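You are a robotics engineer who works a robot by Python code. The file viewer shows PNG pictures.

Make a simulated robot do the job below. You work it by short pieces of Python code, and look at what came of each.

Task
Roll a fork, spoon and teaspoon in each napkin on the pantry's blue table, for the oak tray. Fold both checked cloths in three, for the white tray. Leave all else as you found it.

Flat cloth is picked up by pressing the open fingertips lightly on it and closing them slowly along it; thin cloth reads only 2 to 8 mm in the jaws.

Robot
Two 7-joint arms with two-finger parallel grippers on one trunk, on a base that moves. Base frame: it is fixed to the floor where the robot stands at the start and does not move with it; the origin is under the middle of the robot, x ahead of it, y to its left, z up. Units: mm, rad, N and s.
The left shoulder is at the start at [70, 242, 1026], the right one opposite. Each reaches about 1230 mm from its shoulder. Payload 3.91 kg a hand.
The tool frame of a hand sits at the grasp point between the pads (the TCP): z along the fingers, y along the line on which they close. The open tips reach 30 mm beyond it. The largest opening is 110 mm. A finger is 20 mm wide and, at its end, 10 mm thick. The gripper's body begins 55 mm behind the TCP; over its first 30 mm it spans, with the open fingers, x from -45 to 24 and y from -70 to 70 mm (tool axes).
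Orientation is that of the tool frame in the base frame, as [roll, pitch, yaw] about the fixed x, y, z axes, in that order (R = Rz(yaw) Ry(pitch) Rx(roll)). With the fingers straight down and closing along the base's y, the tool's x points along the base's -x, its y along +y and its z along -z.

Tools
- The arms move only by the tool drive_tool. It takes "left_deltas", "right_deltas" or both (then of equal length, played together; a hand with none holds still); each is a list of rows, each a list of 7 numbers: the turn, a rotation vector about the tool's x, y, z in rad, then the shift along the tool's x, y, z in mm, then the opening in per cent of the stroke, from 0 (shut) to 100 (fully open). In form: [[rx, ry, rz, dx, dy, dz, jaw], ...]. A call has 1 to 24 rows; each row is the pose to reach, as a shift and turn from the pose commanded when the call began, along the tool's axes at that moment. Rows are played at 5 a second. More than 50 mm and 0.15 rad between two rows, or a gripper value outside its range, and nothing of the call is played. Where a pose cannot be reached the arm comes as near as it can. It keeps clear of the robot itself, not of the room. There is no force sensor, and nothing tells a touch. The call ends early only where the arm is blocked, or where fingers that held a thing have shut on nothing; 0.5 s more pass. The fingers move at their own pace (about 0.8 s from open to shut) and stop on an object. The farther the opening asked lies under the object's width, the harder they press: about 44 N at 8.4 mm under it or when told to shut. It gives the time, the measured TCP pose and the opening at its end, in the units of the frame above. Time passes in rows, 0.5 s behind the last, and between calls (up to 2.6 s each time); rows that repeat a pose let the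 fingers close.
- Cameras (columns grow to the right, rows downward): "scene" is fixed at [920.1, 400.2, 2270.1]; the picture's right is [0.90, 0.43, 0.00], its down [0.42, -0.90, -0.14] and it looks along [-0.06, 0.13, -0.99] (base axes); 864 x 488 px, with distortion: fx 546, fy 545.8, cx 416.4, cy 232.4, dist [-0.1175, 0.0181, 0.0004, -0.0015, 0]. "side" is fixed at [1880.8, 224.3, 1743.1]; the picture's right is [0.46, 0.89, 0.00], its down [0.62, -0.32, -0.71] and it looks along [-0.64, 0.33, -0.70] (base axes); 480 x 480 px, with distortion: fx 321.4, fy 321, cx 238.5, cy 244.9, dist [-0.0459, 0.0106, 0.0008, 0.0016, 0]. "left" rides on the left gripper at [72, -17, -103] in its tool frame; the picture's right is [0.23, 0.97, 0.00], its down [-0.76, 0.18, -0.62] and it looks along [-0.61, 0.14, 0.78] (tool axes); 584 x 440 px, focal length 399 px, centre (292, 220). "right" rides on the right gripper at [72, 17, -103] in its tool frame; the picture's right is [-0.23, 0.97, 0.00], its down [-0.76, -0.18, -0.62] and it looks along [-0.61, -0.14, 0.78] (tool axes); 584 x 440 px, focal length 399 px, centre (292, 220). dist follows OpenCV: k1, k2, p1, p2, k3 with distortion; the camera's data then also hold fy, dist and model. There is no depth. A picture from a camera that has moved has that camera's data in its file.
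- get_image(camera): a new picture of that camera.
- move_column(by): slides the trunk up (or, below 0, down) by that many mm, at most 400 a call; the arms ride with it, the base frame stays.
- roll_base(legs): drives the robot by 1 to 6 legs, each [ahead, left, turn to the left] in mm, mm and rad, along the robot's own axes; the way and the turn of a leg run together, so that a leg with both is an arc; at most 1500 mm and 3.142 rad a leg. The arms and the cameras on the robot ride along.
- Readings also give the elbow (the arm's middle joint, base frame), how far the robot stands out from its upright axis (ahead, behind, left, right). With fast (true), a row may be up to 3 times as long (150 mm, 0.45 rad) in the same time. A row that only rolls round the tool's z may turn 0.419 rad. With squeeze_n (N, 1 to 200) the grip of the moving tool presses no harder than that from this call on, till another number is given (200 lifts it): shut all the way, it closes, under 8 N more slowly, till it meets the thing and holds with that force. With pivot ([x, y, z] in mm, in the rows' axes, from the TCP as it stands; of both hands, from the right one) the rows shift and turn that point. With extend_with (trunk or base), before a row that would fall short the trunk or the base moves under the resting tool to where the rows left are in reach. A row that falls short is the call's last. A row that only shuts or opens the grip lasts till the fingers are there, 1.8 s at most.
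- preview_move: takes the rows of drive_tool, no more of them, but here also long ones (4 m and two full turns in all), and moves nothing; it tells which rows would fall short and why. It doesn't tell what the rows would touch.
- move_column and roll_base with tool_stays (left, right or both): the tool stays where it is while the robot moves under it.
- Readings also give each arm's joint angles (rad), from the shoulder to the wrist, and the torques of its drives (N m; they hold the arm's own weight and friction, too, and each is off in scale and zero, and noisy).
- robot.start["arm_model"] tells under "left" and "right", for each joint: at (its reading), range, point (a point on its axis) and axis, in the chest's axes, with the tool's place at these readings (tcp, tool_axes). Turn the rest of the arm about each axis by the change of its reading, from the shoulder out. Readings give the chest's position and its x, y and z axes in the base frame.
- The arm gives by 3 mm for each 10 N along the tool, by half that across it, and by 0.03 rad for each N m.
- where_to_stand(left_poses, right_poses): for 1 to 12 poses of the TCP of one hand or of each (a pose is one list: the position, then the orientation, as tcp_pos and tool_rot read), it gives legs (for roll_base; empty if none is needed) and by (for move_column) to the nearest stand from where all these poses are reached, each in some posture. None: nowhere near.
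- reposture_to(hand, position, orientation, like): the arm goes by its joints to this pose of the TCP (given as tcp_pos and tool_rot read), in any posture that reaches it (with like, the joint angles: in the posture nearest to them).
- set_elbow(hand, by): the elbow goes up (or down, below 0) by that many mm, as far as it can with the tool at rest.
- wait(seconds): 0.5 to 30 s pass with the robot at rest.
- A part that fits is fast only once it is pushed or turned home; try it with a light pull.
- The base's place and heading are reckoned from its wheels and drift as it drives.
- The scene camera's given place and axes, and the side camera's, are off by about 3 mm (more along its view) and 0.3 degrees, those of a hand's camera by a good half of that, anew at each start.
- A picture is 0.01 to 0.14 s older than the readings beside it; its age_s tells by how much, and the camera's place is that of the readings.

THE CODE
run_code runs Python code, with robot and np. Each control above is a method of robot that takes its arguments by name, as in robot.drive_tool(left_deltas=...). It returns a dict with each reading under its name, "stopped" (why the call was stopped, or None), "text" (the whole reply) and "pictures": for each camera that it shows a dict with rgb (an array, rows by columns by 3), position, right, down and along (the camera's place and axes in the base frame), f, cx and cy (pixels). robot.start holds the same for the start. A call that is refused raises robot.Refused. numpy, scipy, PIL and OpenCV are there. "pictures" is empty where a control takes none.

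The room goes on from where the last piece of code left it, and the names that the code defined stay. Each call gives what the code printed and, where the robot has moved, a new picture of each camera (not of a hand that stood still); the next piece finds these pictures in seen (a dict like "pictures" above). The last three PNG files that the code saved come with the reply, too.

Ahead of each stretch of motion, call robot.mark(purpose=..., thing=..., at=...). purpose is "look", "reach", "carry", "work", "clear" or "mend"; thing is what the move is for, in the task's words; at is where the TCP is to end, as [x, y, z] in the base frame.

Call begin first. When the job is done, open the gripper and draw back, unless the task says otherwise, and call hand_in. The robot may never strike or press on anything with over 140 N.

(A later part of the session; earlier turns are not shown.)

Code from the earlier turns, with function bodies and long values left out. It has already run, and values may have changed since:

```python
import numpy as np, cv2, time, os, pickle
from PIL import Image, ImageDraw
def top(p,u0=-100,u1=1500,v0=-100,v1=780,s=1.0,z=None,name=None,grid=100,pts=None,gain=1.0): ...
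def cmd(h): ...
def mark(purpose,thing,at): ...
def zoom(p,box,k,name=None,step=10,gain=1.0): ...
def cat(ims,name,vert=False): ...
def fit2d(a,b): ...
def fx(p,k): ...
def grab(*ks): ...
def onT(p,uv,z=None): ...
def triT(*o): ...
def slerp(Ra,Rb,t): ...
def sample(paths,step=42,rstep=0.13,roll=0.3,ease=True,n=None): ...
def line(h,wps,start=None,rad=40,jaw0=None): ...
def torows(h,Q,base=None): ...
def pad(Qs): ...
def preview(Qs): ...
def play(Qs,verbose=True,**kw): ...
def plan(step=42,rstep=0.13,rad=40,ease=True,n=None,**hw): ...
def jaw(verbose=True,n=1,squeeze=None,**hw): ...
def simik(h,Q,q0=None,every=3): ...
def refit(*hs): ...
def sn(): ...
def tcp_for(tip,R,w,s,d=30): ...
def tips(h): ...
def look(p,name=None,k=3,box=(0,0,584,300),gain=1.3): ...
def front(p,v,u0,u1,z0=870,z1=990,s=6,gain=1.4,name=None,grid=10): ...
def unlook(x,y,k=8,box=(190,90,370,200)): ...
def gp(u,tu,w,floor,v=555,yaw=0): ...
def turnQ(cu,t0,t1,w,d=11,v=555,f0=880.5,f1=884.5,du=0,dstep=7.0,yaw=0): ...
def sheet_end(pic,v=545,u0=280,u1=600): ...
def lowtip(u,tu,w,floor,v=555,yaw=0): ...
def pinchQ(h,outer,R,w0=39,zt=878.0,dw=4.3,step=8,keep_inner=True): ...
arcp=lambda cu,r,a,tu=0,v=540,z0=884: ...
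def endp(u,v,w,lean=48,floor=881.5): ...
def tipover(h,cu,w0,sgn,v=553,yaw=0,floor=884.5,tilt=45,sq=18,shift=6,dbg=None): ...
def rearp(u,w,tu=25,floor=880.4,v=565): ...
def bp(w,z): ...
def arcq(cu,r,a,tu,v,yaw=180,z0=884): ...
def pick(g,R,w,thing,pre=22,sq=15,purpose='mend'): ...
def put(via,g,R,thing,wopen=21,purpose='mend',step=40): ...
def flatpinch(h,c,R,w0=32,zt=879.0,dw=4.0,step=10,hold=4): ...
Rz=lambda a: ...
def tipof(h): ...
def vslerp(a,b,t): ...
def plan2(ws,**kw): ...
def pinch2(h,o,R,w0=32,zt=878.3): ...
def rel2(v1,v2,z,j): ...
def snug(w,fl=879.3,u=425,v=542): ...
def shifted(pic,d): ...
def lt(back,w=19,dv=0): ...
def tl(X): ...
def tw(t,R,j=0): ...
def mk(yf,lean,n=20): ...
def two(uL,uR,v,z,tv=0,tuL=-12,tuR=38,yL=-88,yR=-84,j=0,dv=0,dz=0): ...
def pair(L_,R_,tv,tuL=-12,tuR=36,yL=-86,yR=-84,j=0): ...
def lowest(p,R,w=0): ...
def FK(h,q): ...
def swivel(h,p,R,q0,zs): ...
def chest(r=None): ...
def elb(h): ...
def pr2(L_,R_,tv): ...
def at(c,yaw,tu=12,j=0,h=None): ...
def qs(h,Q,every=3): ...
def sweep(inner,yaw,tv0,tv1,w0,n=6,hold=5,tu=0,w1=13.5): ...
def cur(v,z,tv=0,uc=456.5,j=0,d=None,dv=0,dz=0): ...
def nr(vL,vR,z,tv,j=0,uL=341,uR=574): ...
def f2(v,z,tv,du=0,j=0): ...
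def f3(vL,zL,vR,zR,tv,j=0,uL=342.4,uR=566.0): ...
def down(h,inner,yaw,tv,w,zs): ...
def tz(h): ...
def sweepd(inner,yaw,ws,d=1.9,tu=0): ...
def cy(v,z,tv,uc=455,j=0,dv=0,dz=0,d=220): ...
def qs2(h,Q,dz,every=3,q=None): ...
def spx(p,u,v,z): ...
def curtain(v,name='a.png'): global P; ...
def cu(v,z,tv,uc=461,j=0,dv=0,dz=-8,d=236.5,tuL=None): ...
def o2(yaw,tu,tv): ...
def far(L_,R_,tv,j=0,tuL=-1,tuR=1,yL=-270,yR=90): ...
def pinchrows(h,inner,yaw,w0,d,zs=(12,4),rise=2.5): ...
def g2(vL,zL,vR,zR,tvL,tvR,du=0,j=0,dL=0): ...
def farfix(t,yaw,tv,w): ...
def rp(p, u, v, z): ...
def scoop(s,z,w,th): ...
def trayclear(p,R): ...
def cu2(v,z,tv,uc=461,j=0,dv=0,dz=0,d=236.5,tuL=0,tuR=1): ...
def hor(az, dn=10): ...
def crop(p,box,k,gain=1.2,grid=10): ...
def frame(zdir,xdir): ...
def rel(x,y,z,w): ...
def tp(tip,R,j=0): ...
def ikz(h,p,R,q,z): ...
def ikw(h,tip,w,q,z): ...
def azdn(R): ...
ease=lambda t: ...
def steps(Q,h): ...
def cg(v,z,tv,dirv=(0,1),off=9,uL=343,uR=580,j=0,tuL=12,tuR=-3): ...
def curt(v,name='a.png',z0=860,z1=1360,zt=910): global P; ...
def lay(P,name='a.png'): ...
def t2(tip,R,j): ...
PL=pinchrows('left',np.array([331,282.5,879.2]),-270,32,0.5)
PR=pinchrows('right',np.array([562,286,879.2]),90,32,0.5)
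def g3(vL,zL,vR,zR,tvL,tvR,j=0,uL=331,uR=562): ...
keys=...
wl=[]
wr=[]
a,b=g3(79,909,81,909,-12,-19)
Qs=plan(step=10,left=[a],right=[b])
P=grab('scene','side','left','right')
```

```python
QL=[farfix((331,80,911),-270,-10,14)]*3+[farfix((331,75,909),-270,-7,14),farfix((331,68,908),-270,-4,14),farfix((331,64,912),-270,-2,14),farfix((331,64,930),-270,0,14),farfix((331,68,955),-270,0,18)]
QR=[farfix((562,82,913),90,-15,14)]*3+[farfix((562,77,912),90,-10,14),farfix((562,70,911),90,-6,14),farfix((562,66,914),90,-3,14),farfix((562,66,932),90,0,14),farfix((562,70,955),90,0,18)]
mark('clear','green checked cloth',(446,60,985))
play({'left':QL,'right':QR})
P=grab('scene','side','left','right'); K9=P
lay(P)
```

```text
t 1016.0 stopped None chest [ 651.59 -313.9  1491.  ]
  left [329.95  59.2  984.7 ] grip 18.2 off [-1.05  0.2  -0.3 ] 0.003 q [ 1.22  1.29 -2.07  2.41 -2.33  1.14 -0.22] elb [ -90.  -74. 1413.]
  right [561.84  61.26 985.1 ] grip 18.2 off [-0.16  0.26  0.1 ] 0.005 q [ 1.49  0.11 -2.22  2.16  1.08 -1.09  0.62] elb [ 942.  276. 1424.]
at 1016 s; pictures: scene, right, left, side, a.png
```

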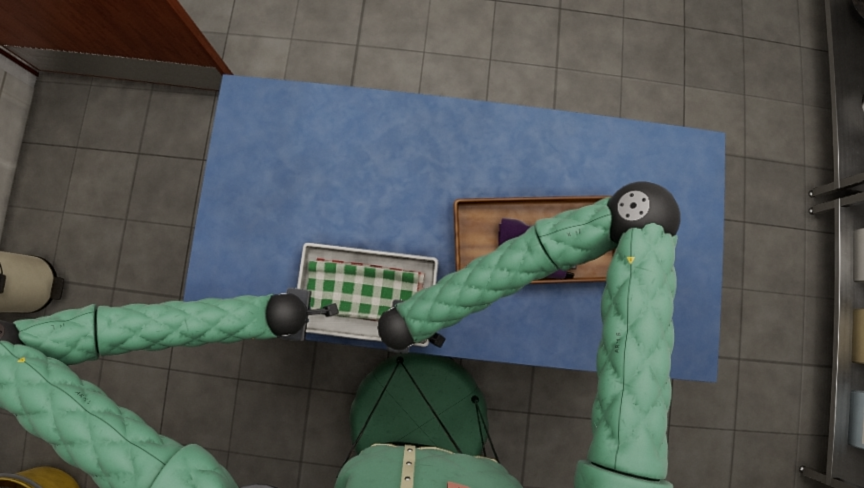

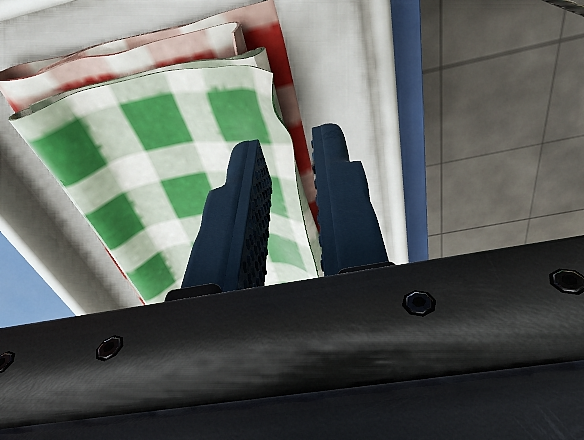

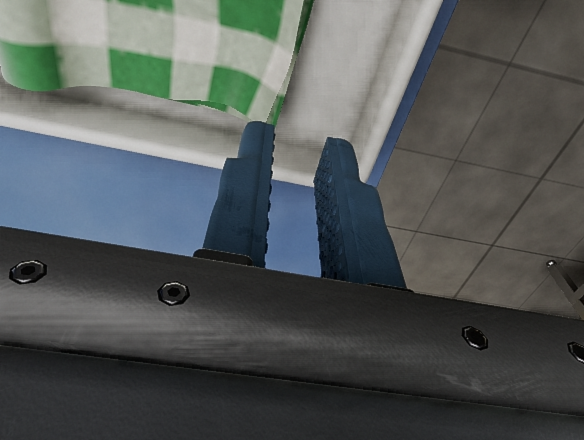

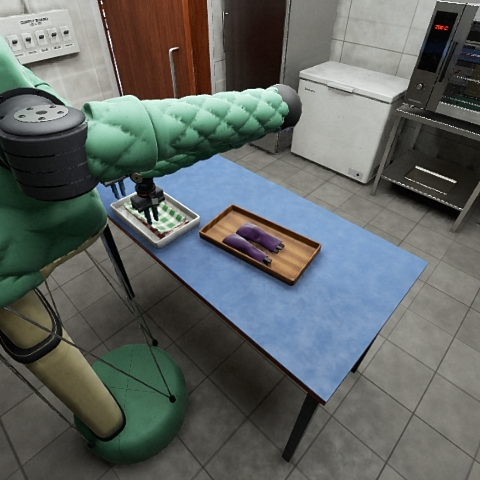

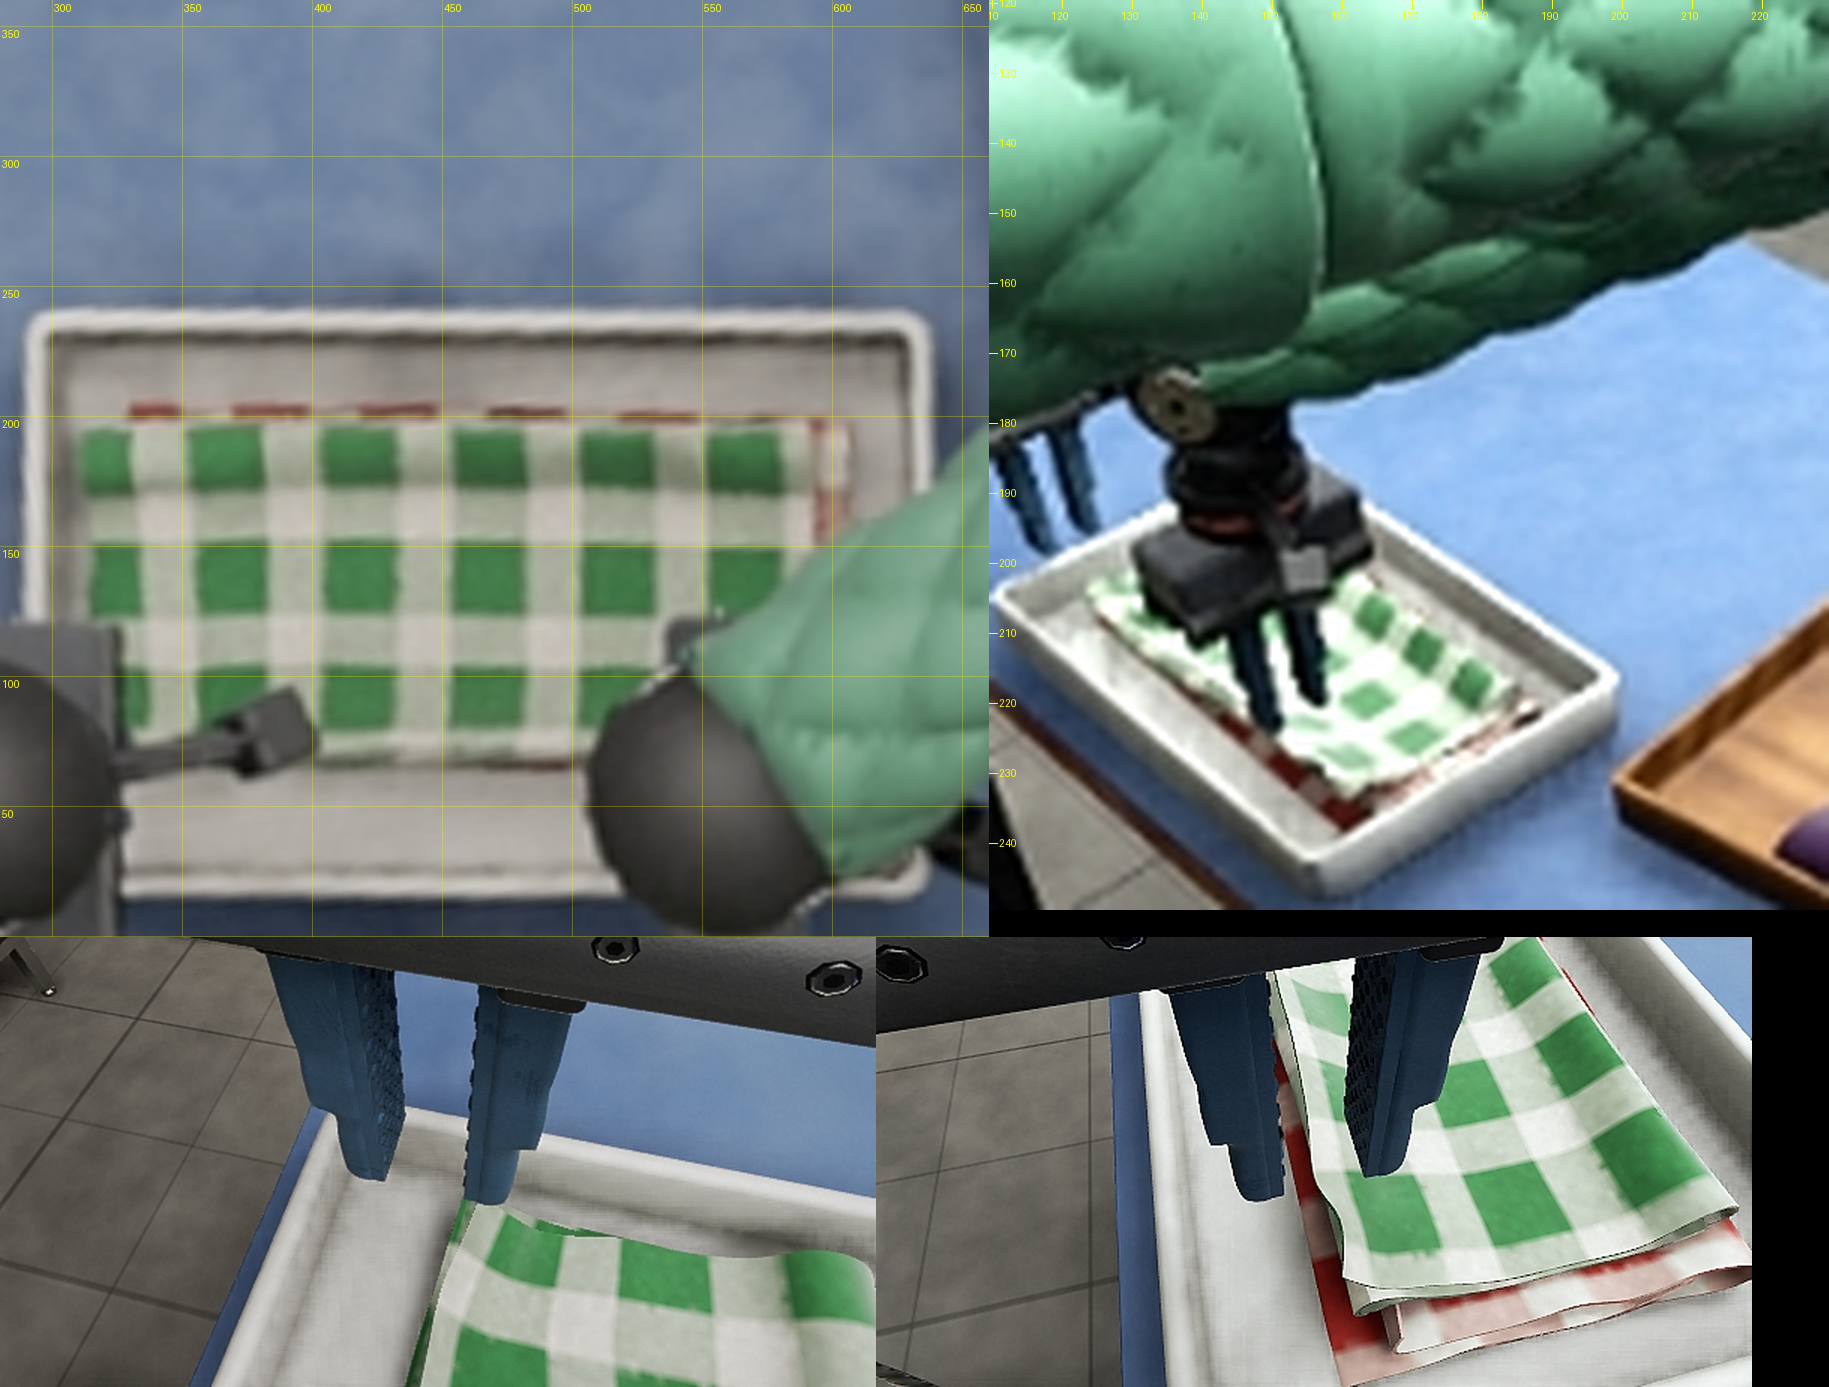

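```python
wl=[(np.array([300,60,1040.]),o2(-270,0,0),60),(np.array([180,70,1110.]),o2(-270,0,0),110)]
wr=[(np.array([640,75,1050.]),o2(90,0,0),50),(np.array([985,170,1120.]),o2(90,0,0),110)]
Qs=plan(left=wl,right=wr); print(len(Qs['left']))
qs('left',Qs['left'],4); qs('right',Qs['right'],3)
r=preview(Qs)
```

```text
13
left 0 [325.  59. 965.] [ 1.21  1.31 -2.04  2.41 -2.3   1.14 -0.26] 0.0 0.0 [ -97.  -82. 1415.]
left 4 [ 276.   62. 1024.] [ 1.21  1.49 -1.9   2.46 -2.16  1.18 -0.45] 0.0 0.0 [-120. -164. 1452.]
left 8 [ 225.   66. 1054.] [ 1.2   1.61 -1.81  2.45 -2.05  1.18 -0.62] 0.0 0.0 [-127. -225. 1478.]
left 12 [ 180.   70. 1080.] [ 1.2   1.71 -1.74  2.42 -1.96  1.19 -0.76] 0.0 0.0 [-127. -272. 1499.]
right 0 [577.  64. 967.] [ 1.48  0.15 -2.2   2.18  1.09 -1.12  0.58] 0.0 0.0 [ 964.  277. 1422.]
right 3 [ 673.   84. 1027.] [ 1.54  0.41 -2.16  2.34  1.11 -1.17  0.44] 0.0 0.0 [1098.  246. 1455.]
right 6 [ 783.  114. 1049.] [ 1.56  0.72 -2.15  2.4   1.11 -1.2   0.18] 0.0 0.0 [1240.  164. 1467.]
right 9 [ 893.  145. 1071.] [ 1.57  1.02 -2.09  2.4   1.17 -1.23 -0.14] 0.0 0.0 [1349.   46. 1474.]
right 12 [ 985.  170. 1090.] [ 1.56  1.23 -2.01  2.35  1.24 -1.26 -0.42] 0.0 0.0 [1402.  -53. 1474.]
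every row is in reach
at 1016 s; pictures: scene, side
```

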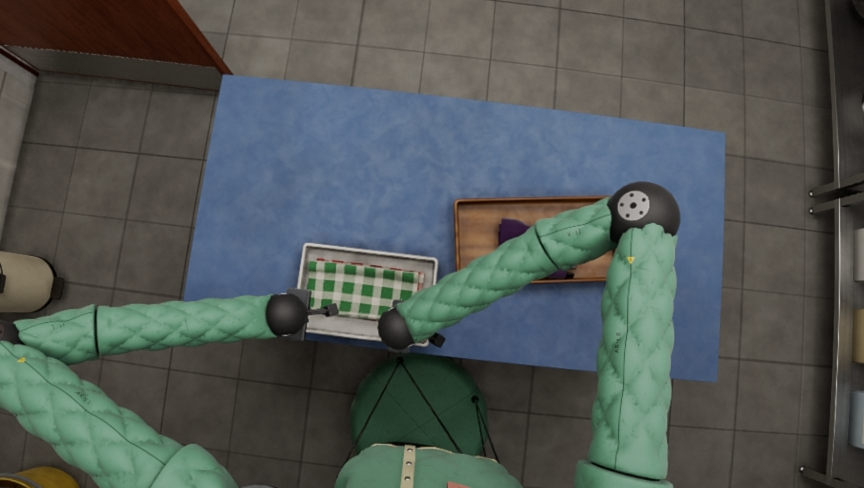

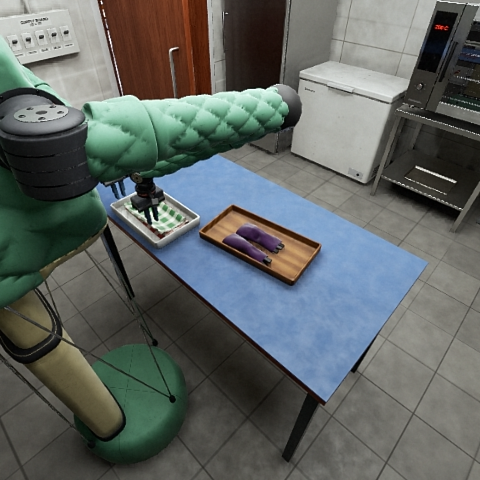

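```python
mark('clear','white tray',(985,170,1120))
play(Qs,squeeze_n=200)
P=grab('scene','side','left','right'); F1=P
cat([top(P['scene'],270,1130,0,470,2,z=892,grid=100,gain=1.3),cat([Image.fromarray(P['right']['rgb'][:300]).rotate(180).resize((1168,600),Image.LANCZOS),crop(P['side'],(105,175,205,255),6,1.1)],None)],'a.png',vert=True)
```

```text
t 1019.8 stopped None chest [ 656.65 -318.35 1489.7 ]
  left [ 180.22   69.04 1110.9 ] grip 107.6 off [ 0.22 -0.96  0.9 ] 0.004 q [ 1.46  1.73 -1.97  2.43 -1.96  1.23 -0.79] elb [-124. -291. 1482.]
  right [ 985.69  167.62 1119.9 ] grip 110.0 off [ 0.69 -2.38 -0.1 ] 0.005 q [ 1.98  1.1  -2.49  2.36  1.28 -1.06 -0.34] elb [1378.  -15. 1568.]
at 1020 s; pictures: scene, right, left, side, a.png
```

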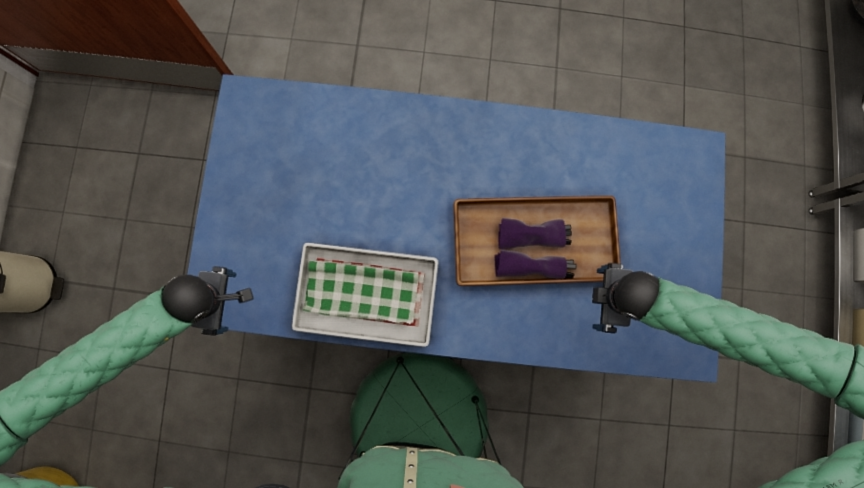

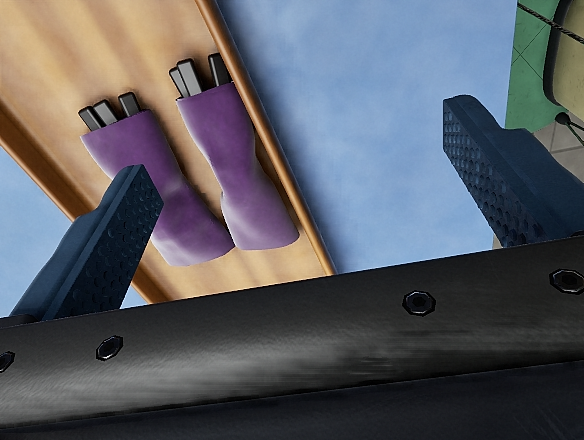

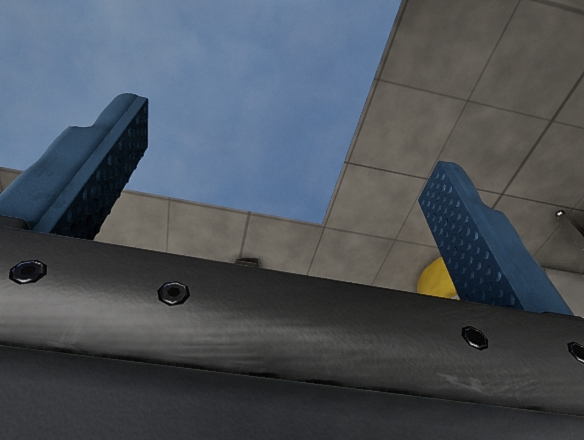

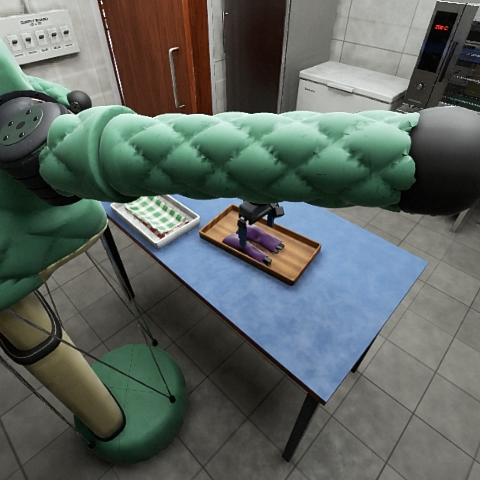

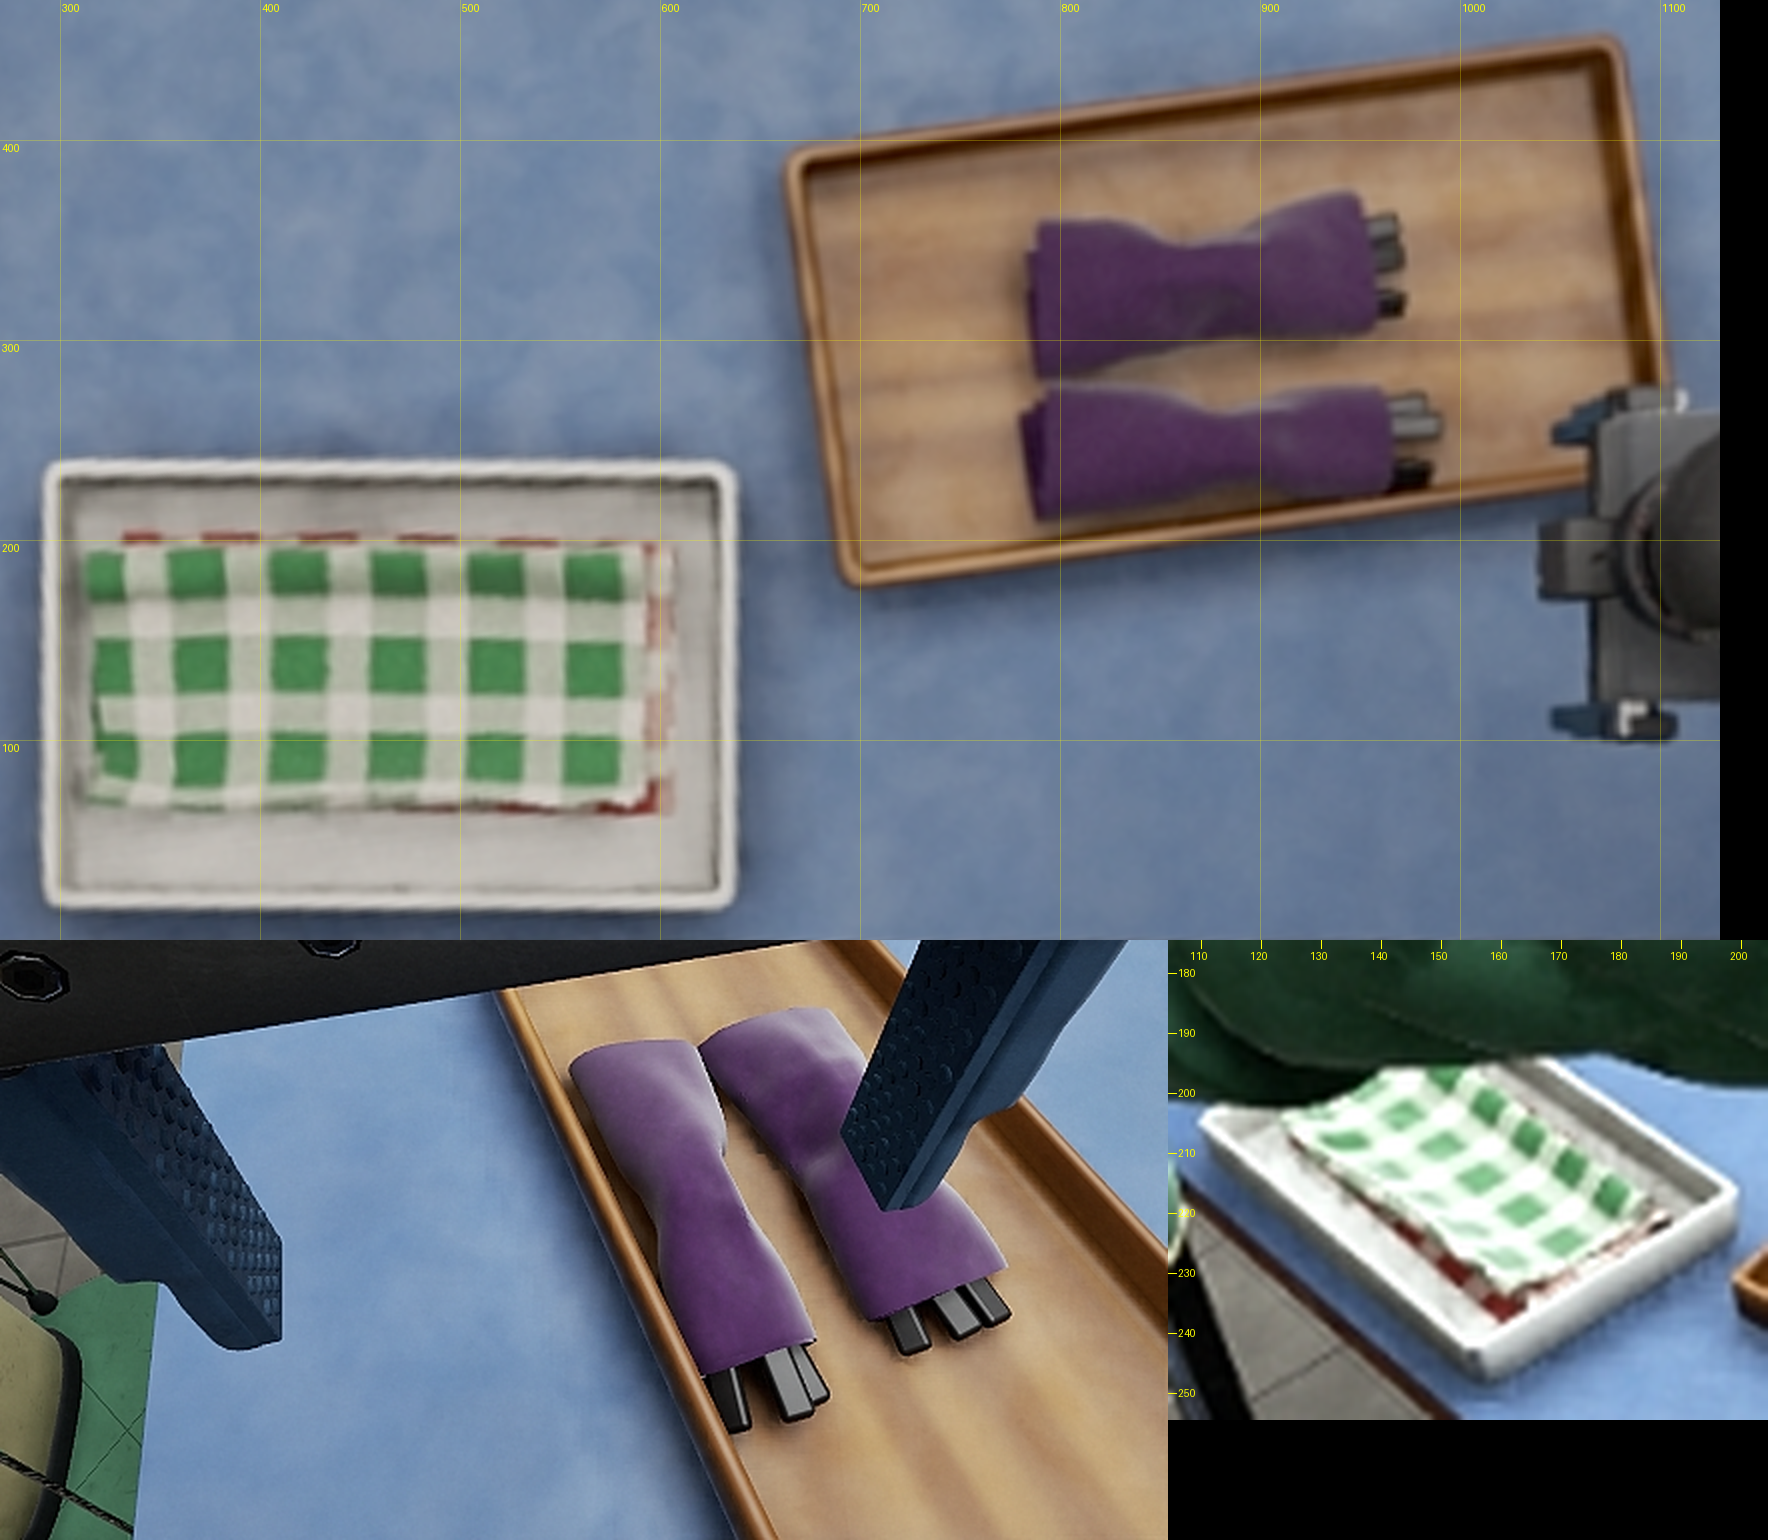

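```python
S0=robot.start['pictures']['scene']
a=top(S0,-60,1450,-40,720,1.2,z=882,grid=100,gain=1.2); b=top(P['scene'],-60,1450,-40,720,1.2,z=882,grid=100,gain=1.2)
cat([a,b],'a.png',vert=True)
cat([Image.fromarray(robot.start['pictures']['side']['rgb']),Image.fromarray(P['side']['rgb']),Image.fromarray(S0['rgb'])],'b.png')
```

```text
at 1020 s; pictures: a.png, b.png
```

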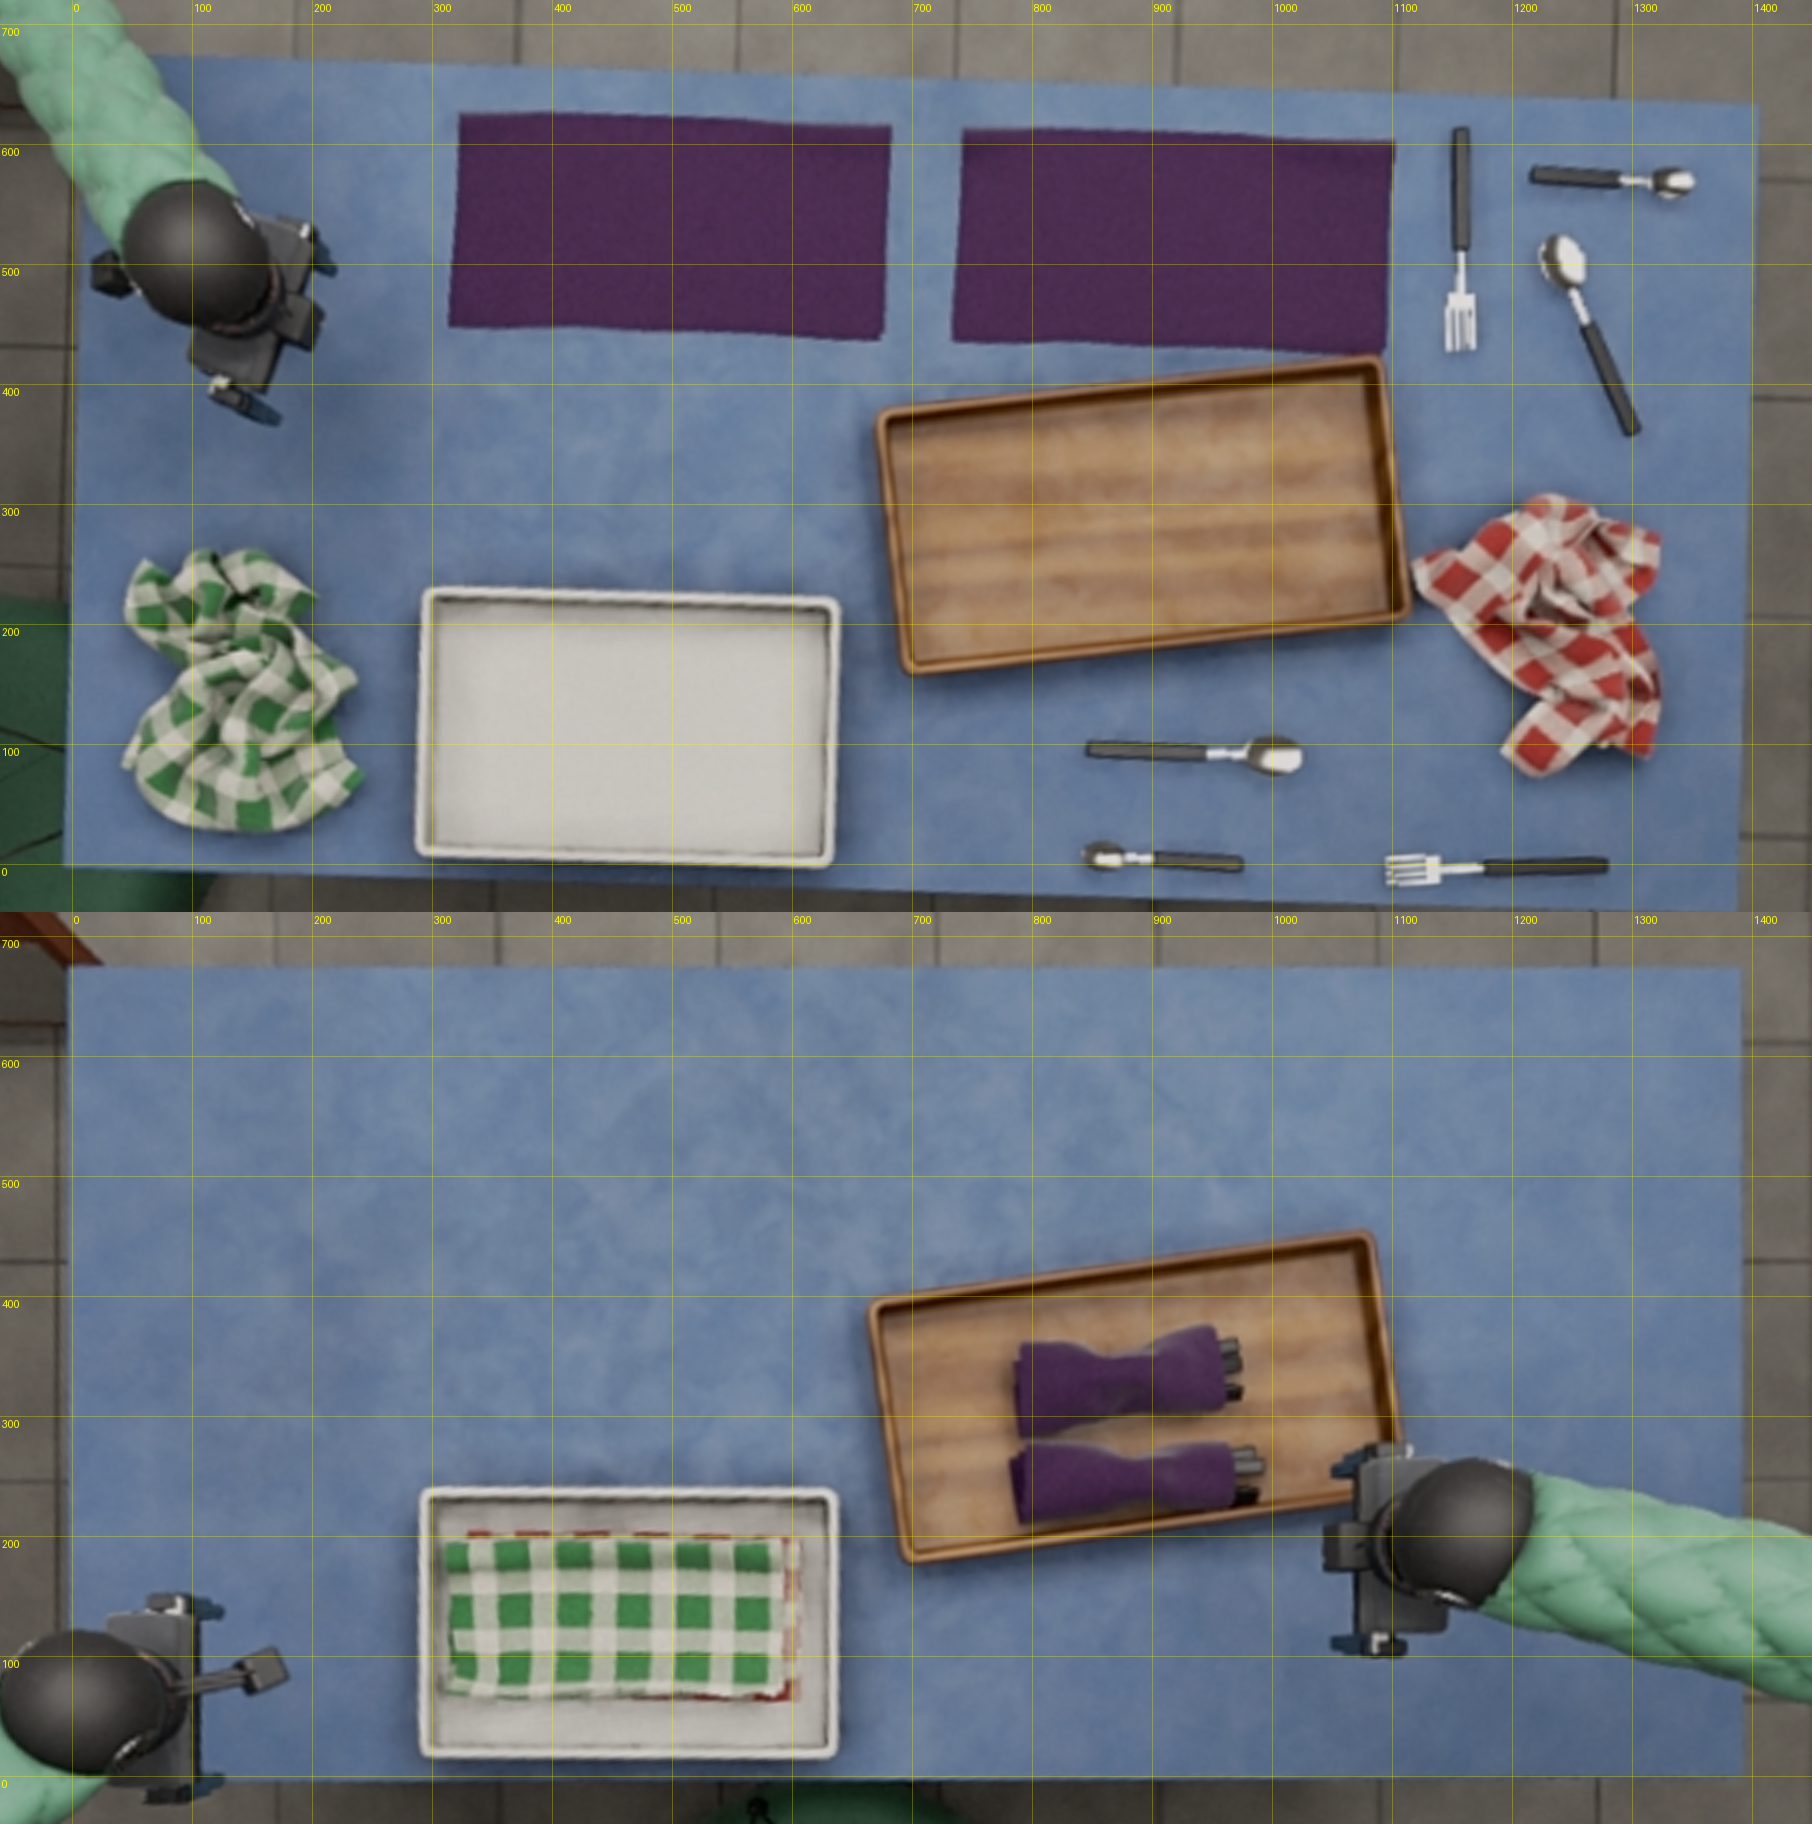

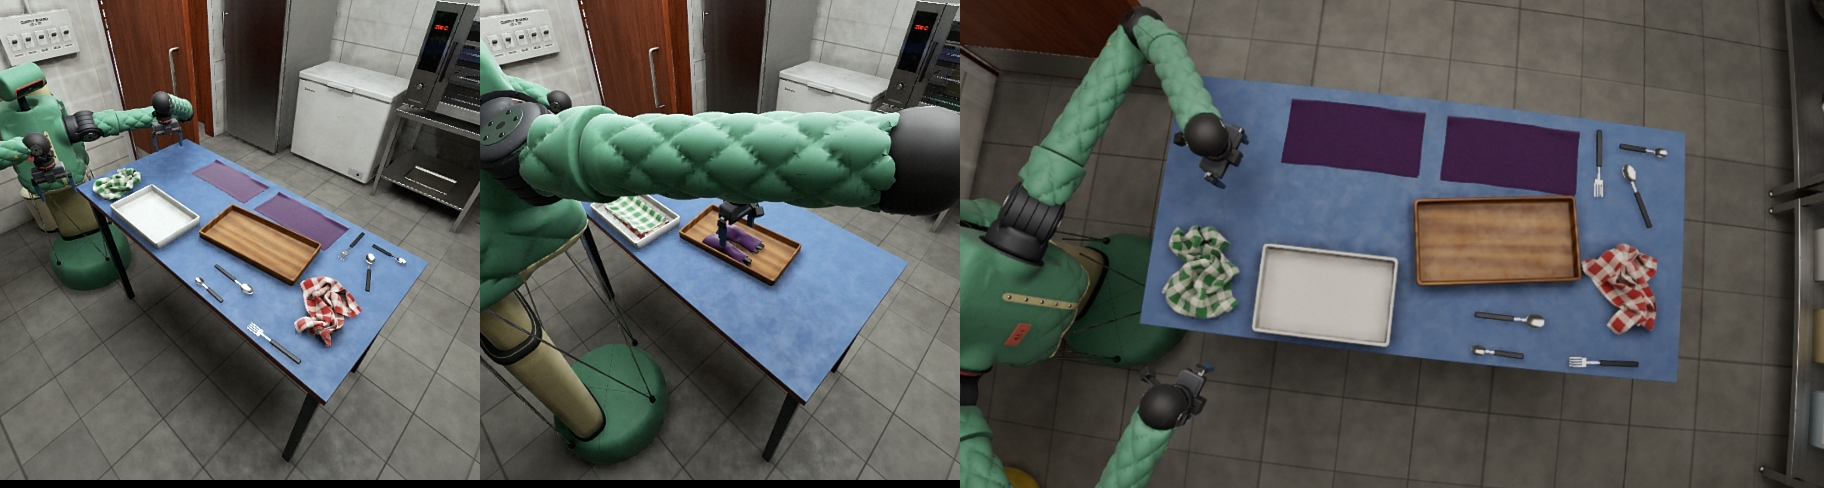

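View /workdir/runs/start0/a.png

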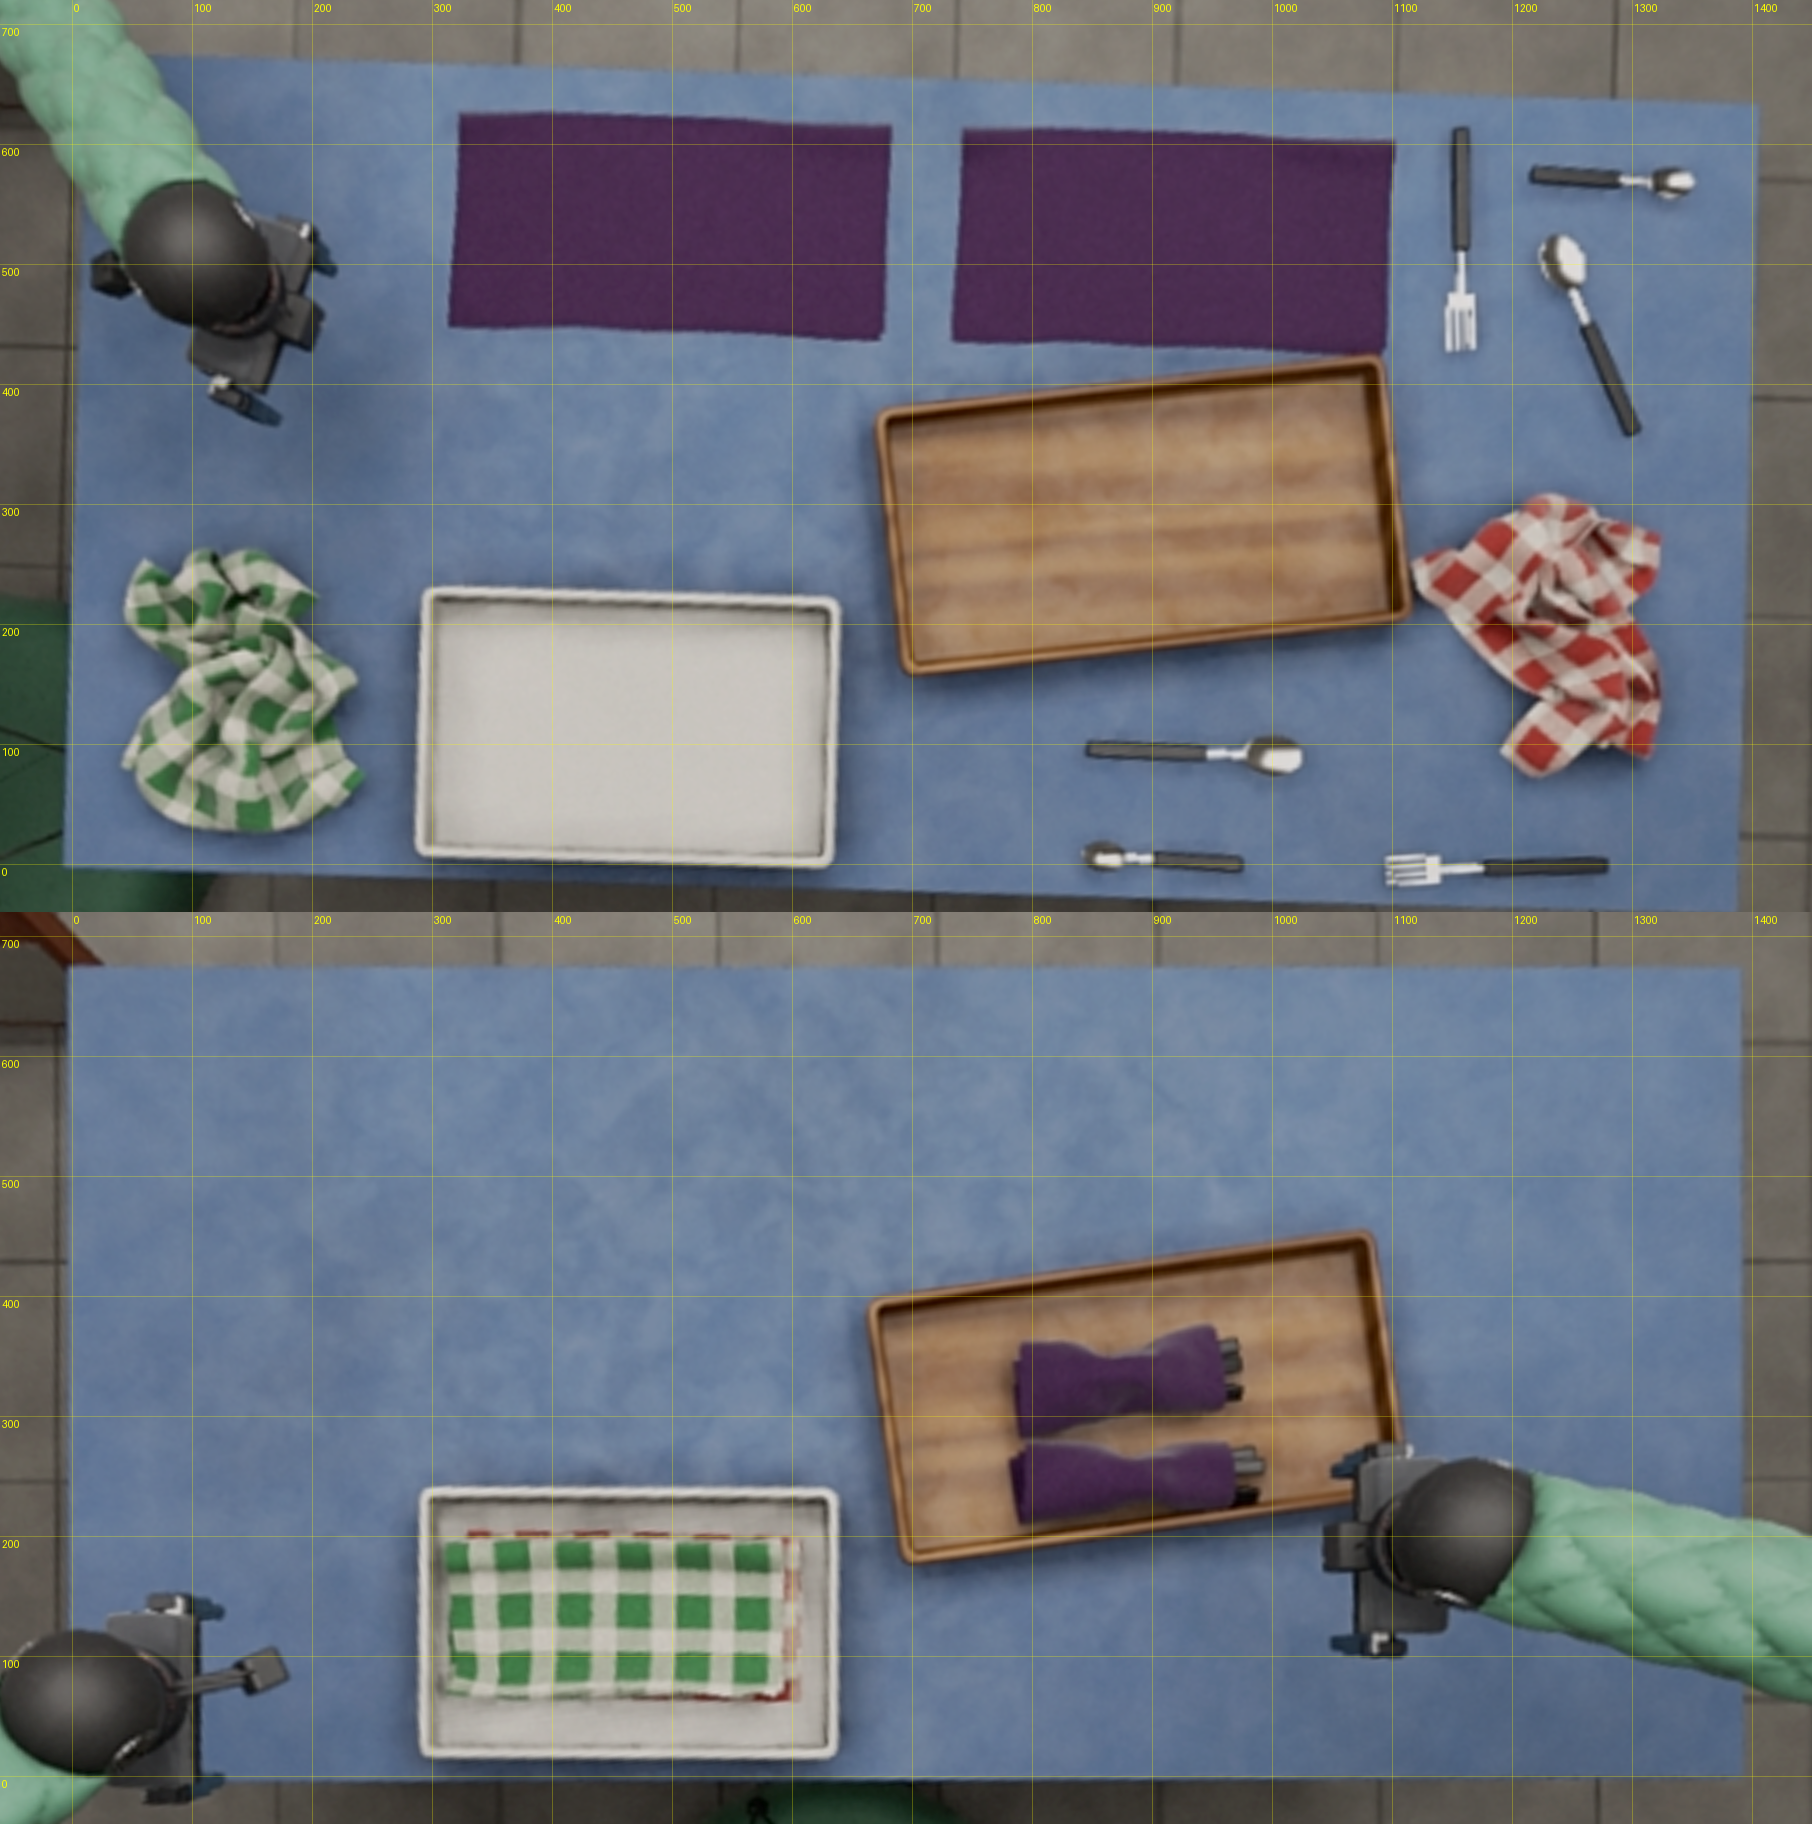

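View /workdir/runs/start0/b.png

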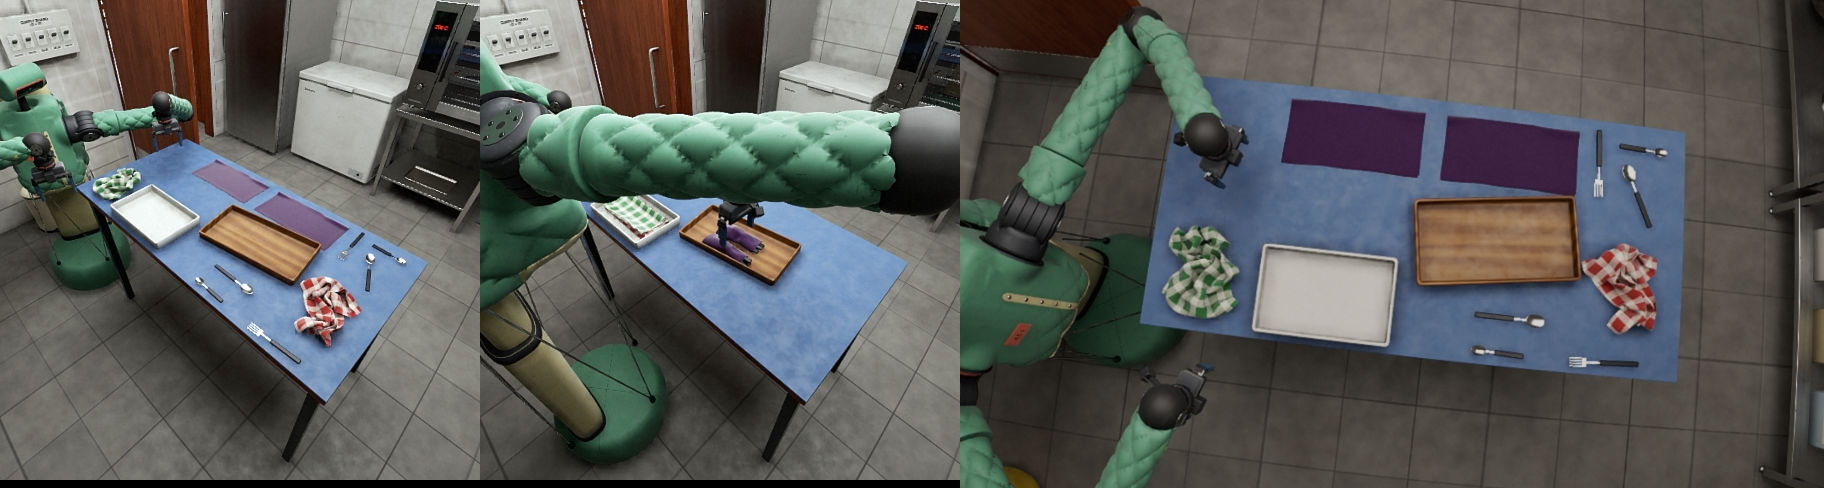

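Request:
hand_in()

```text
Handed in.
```

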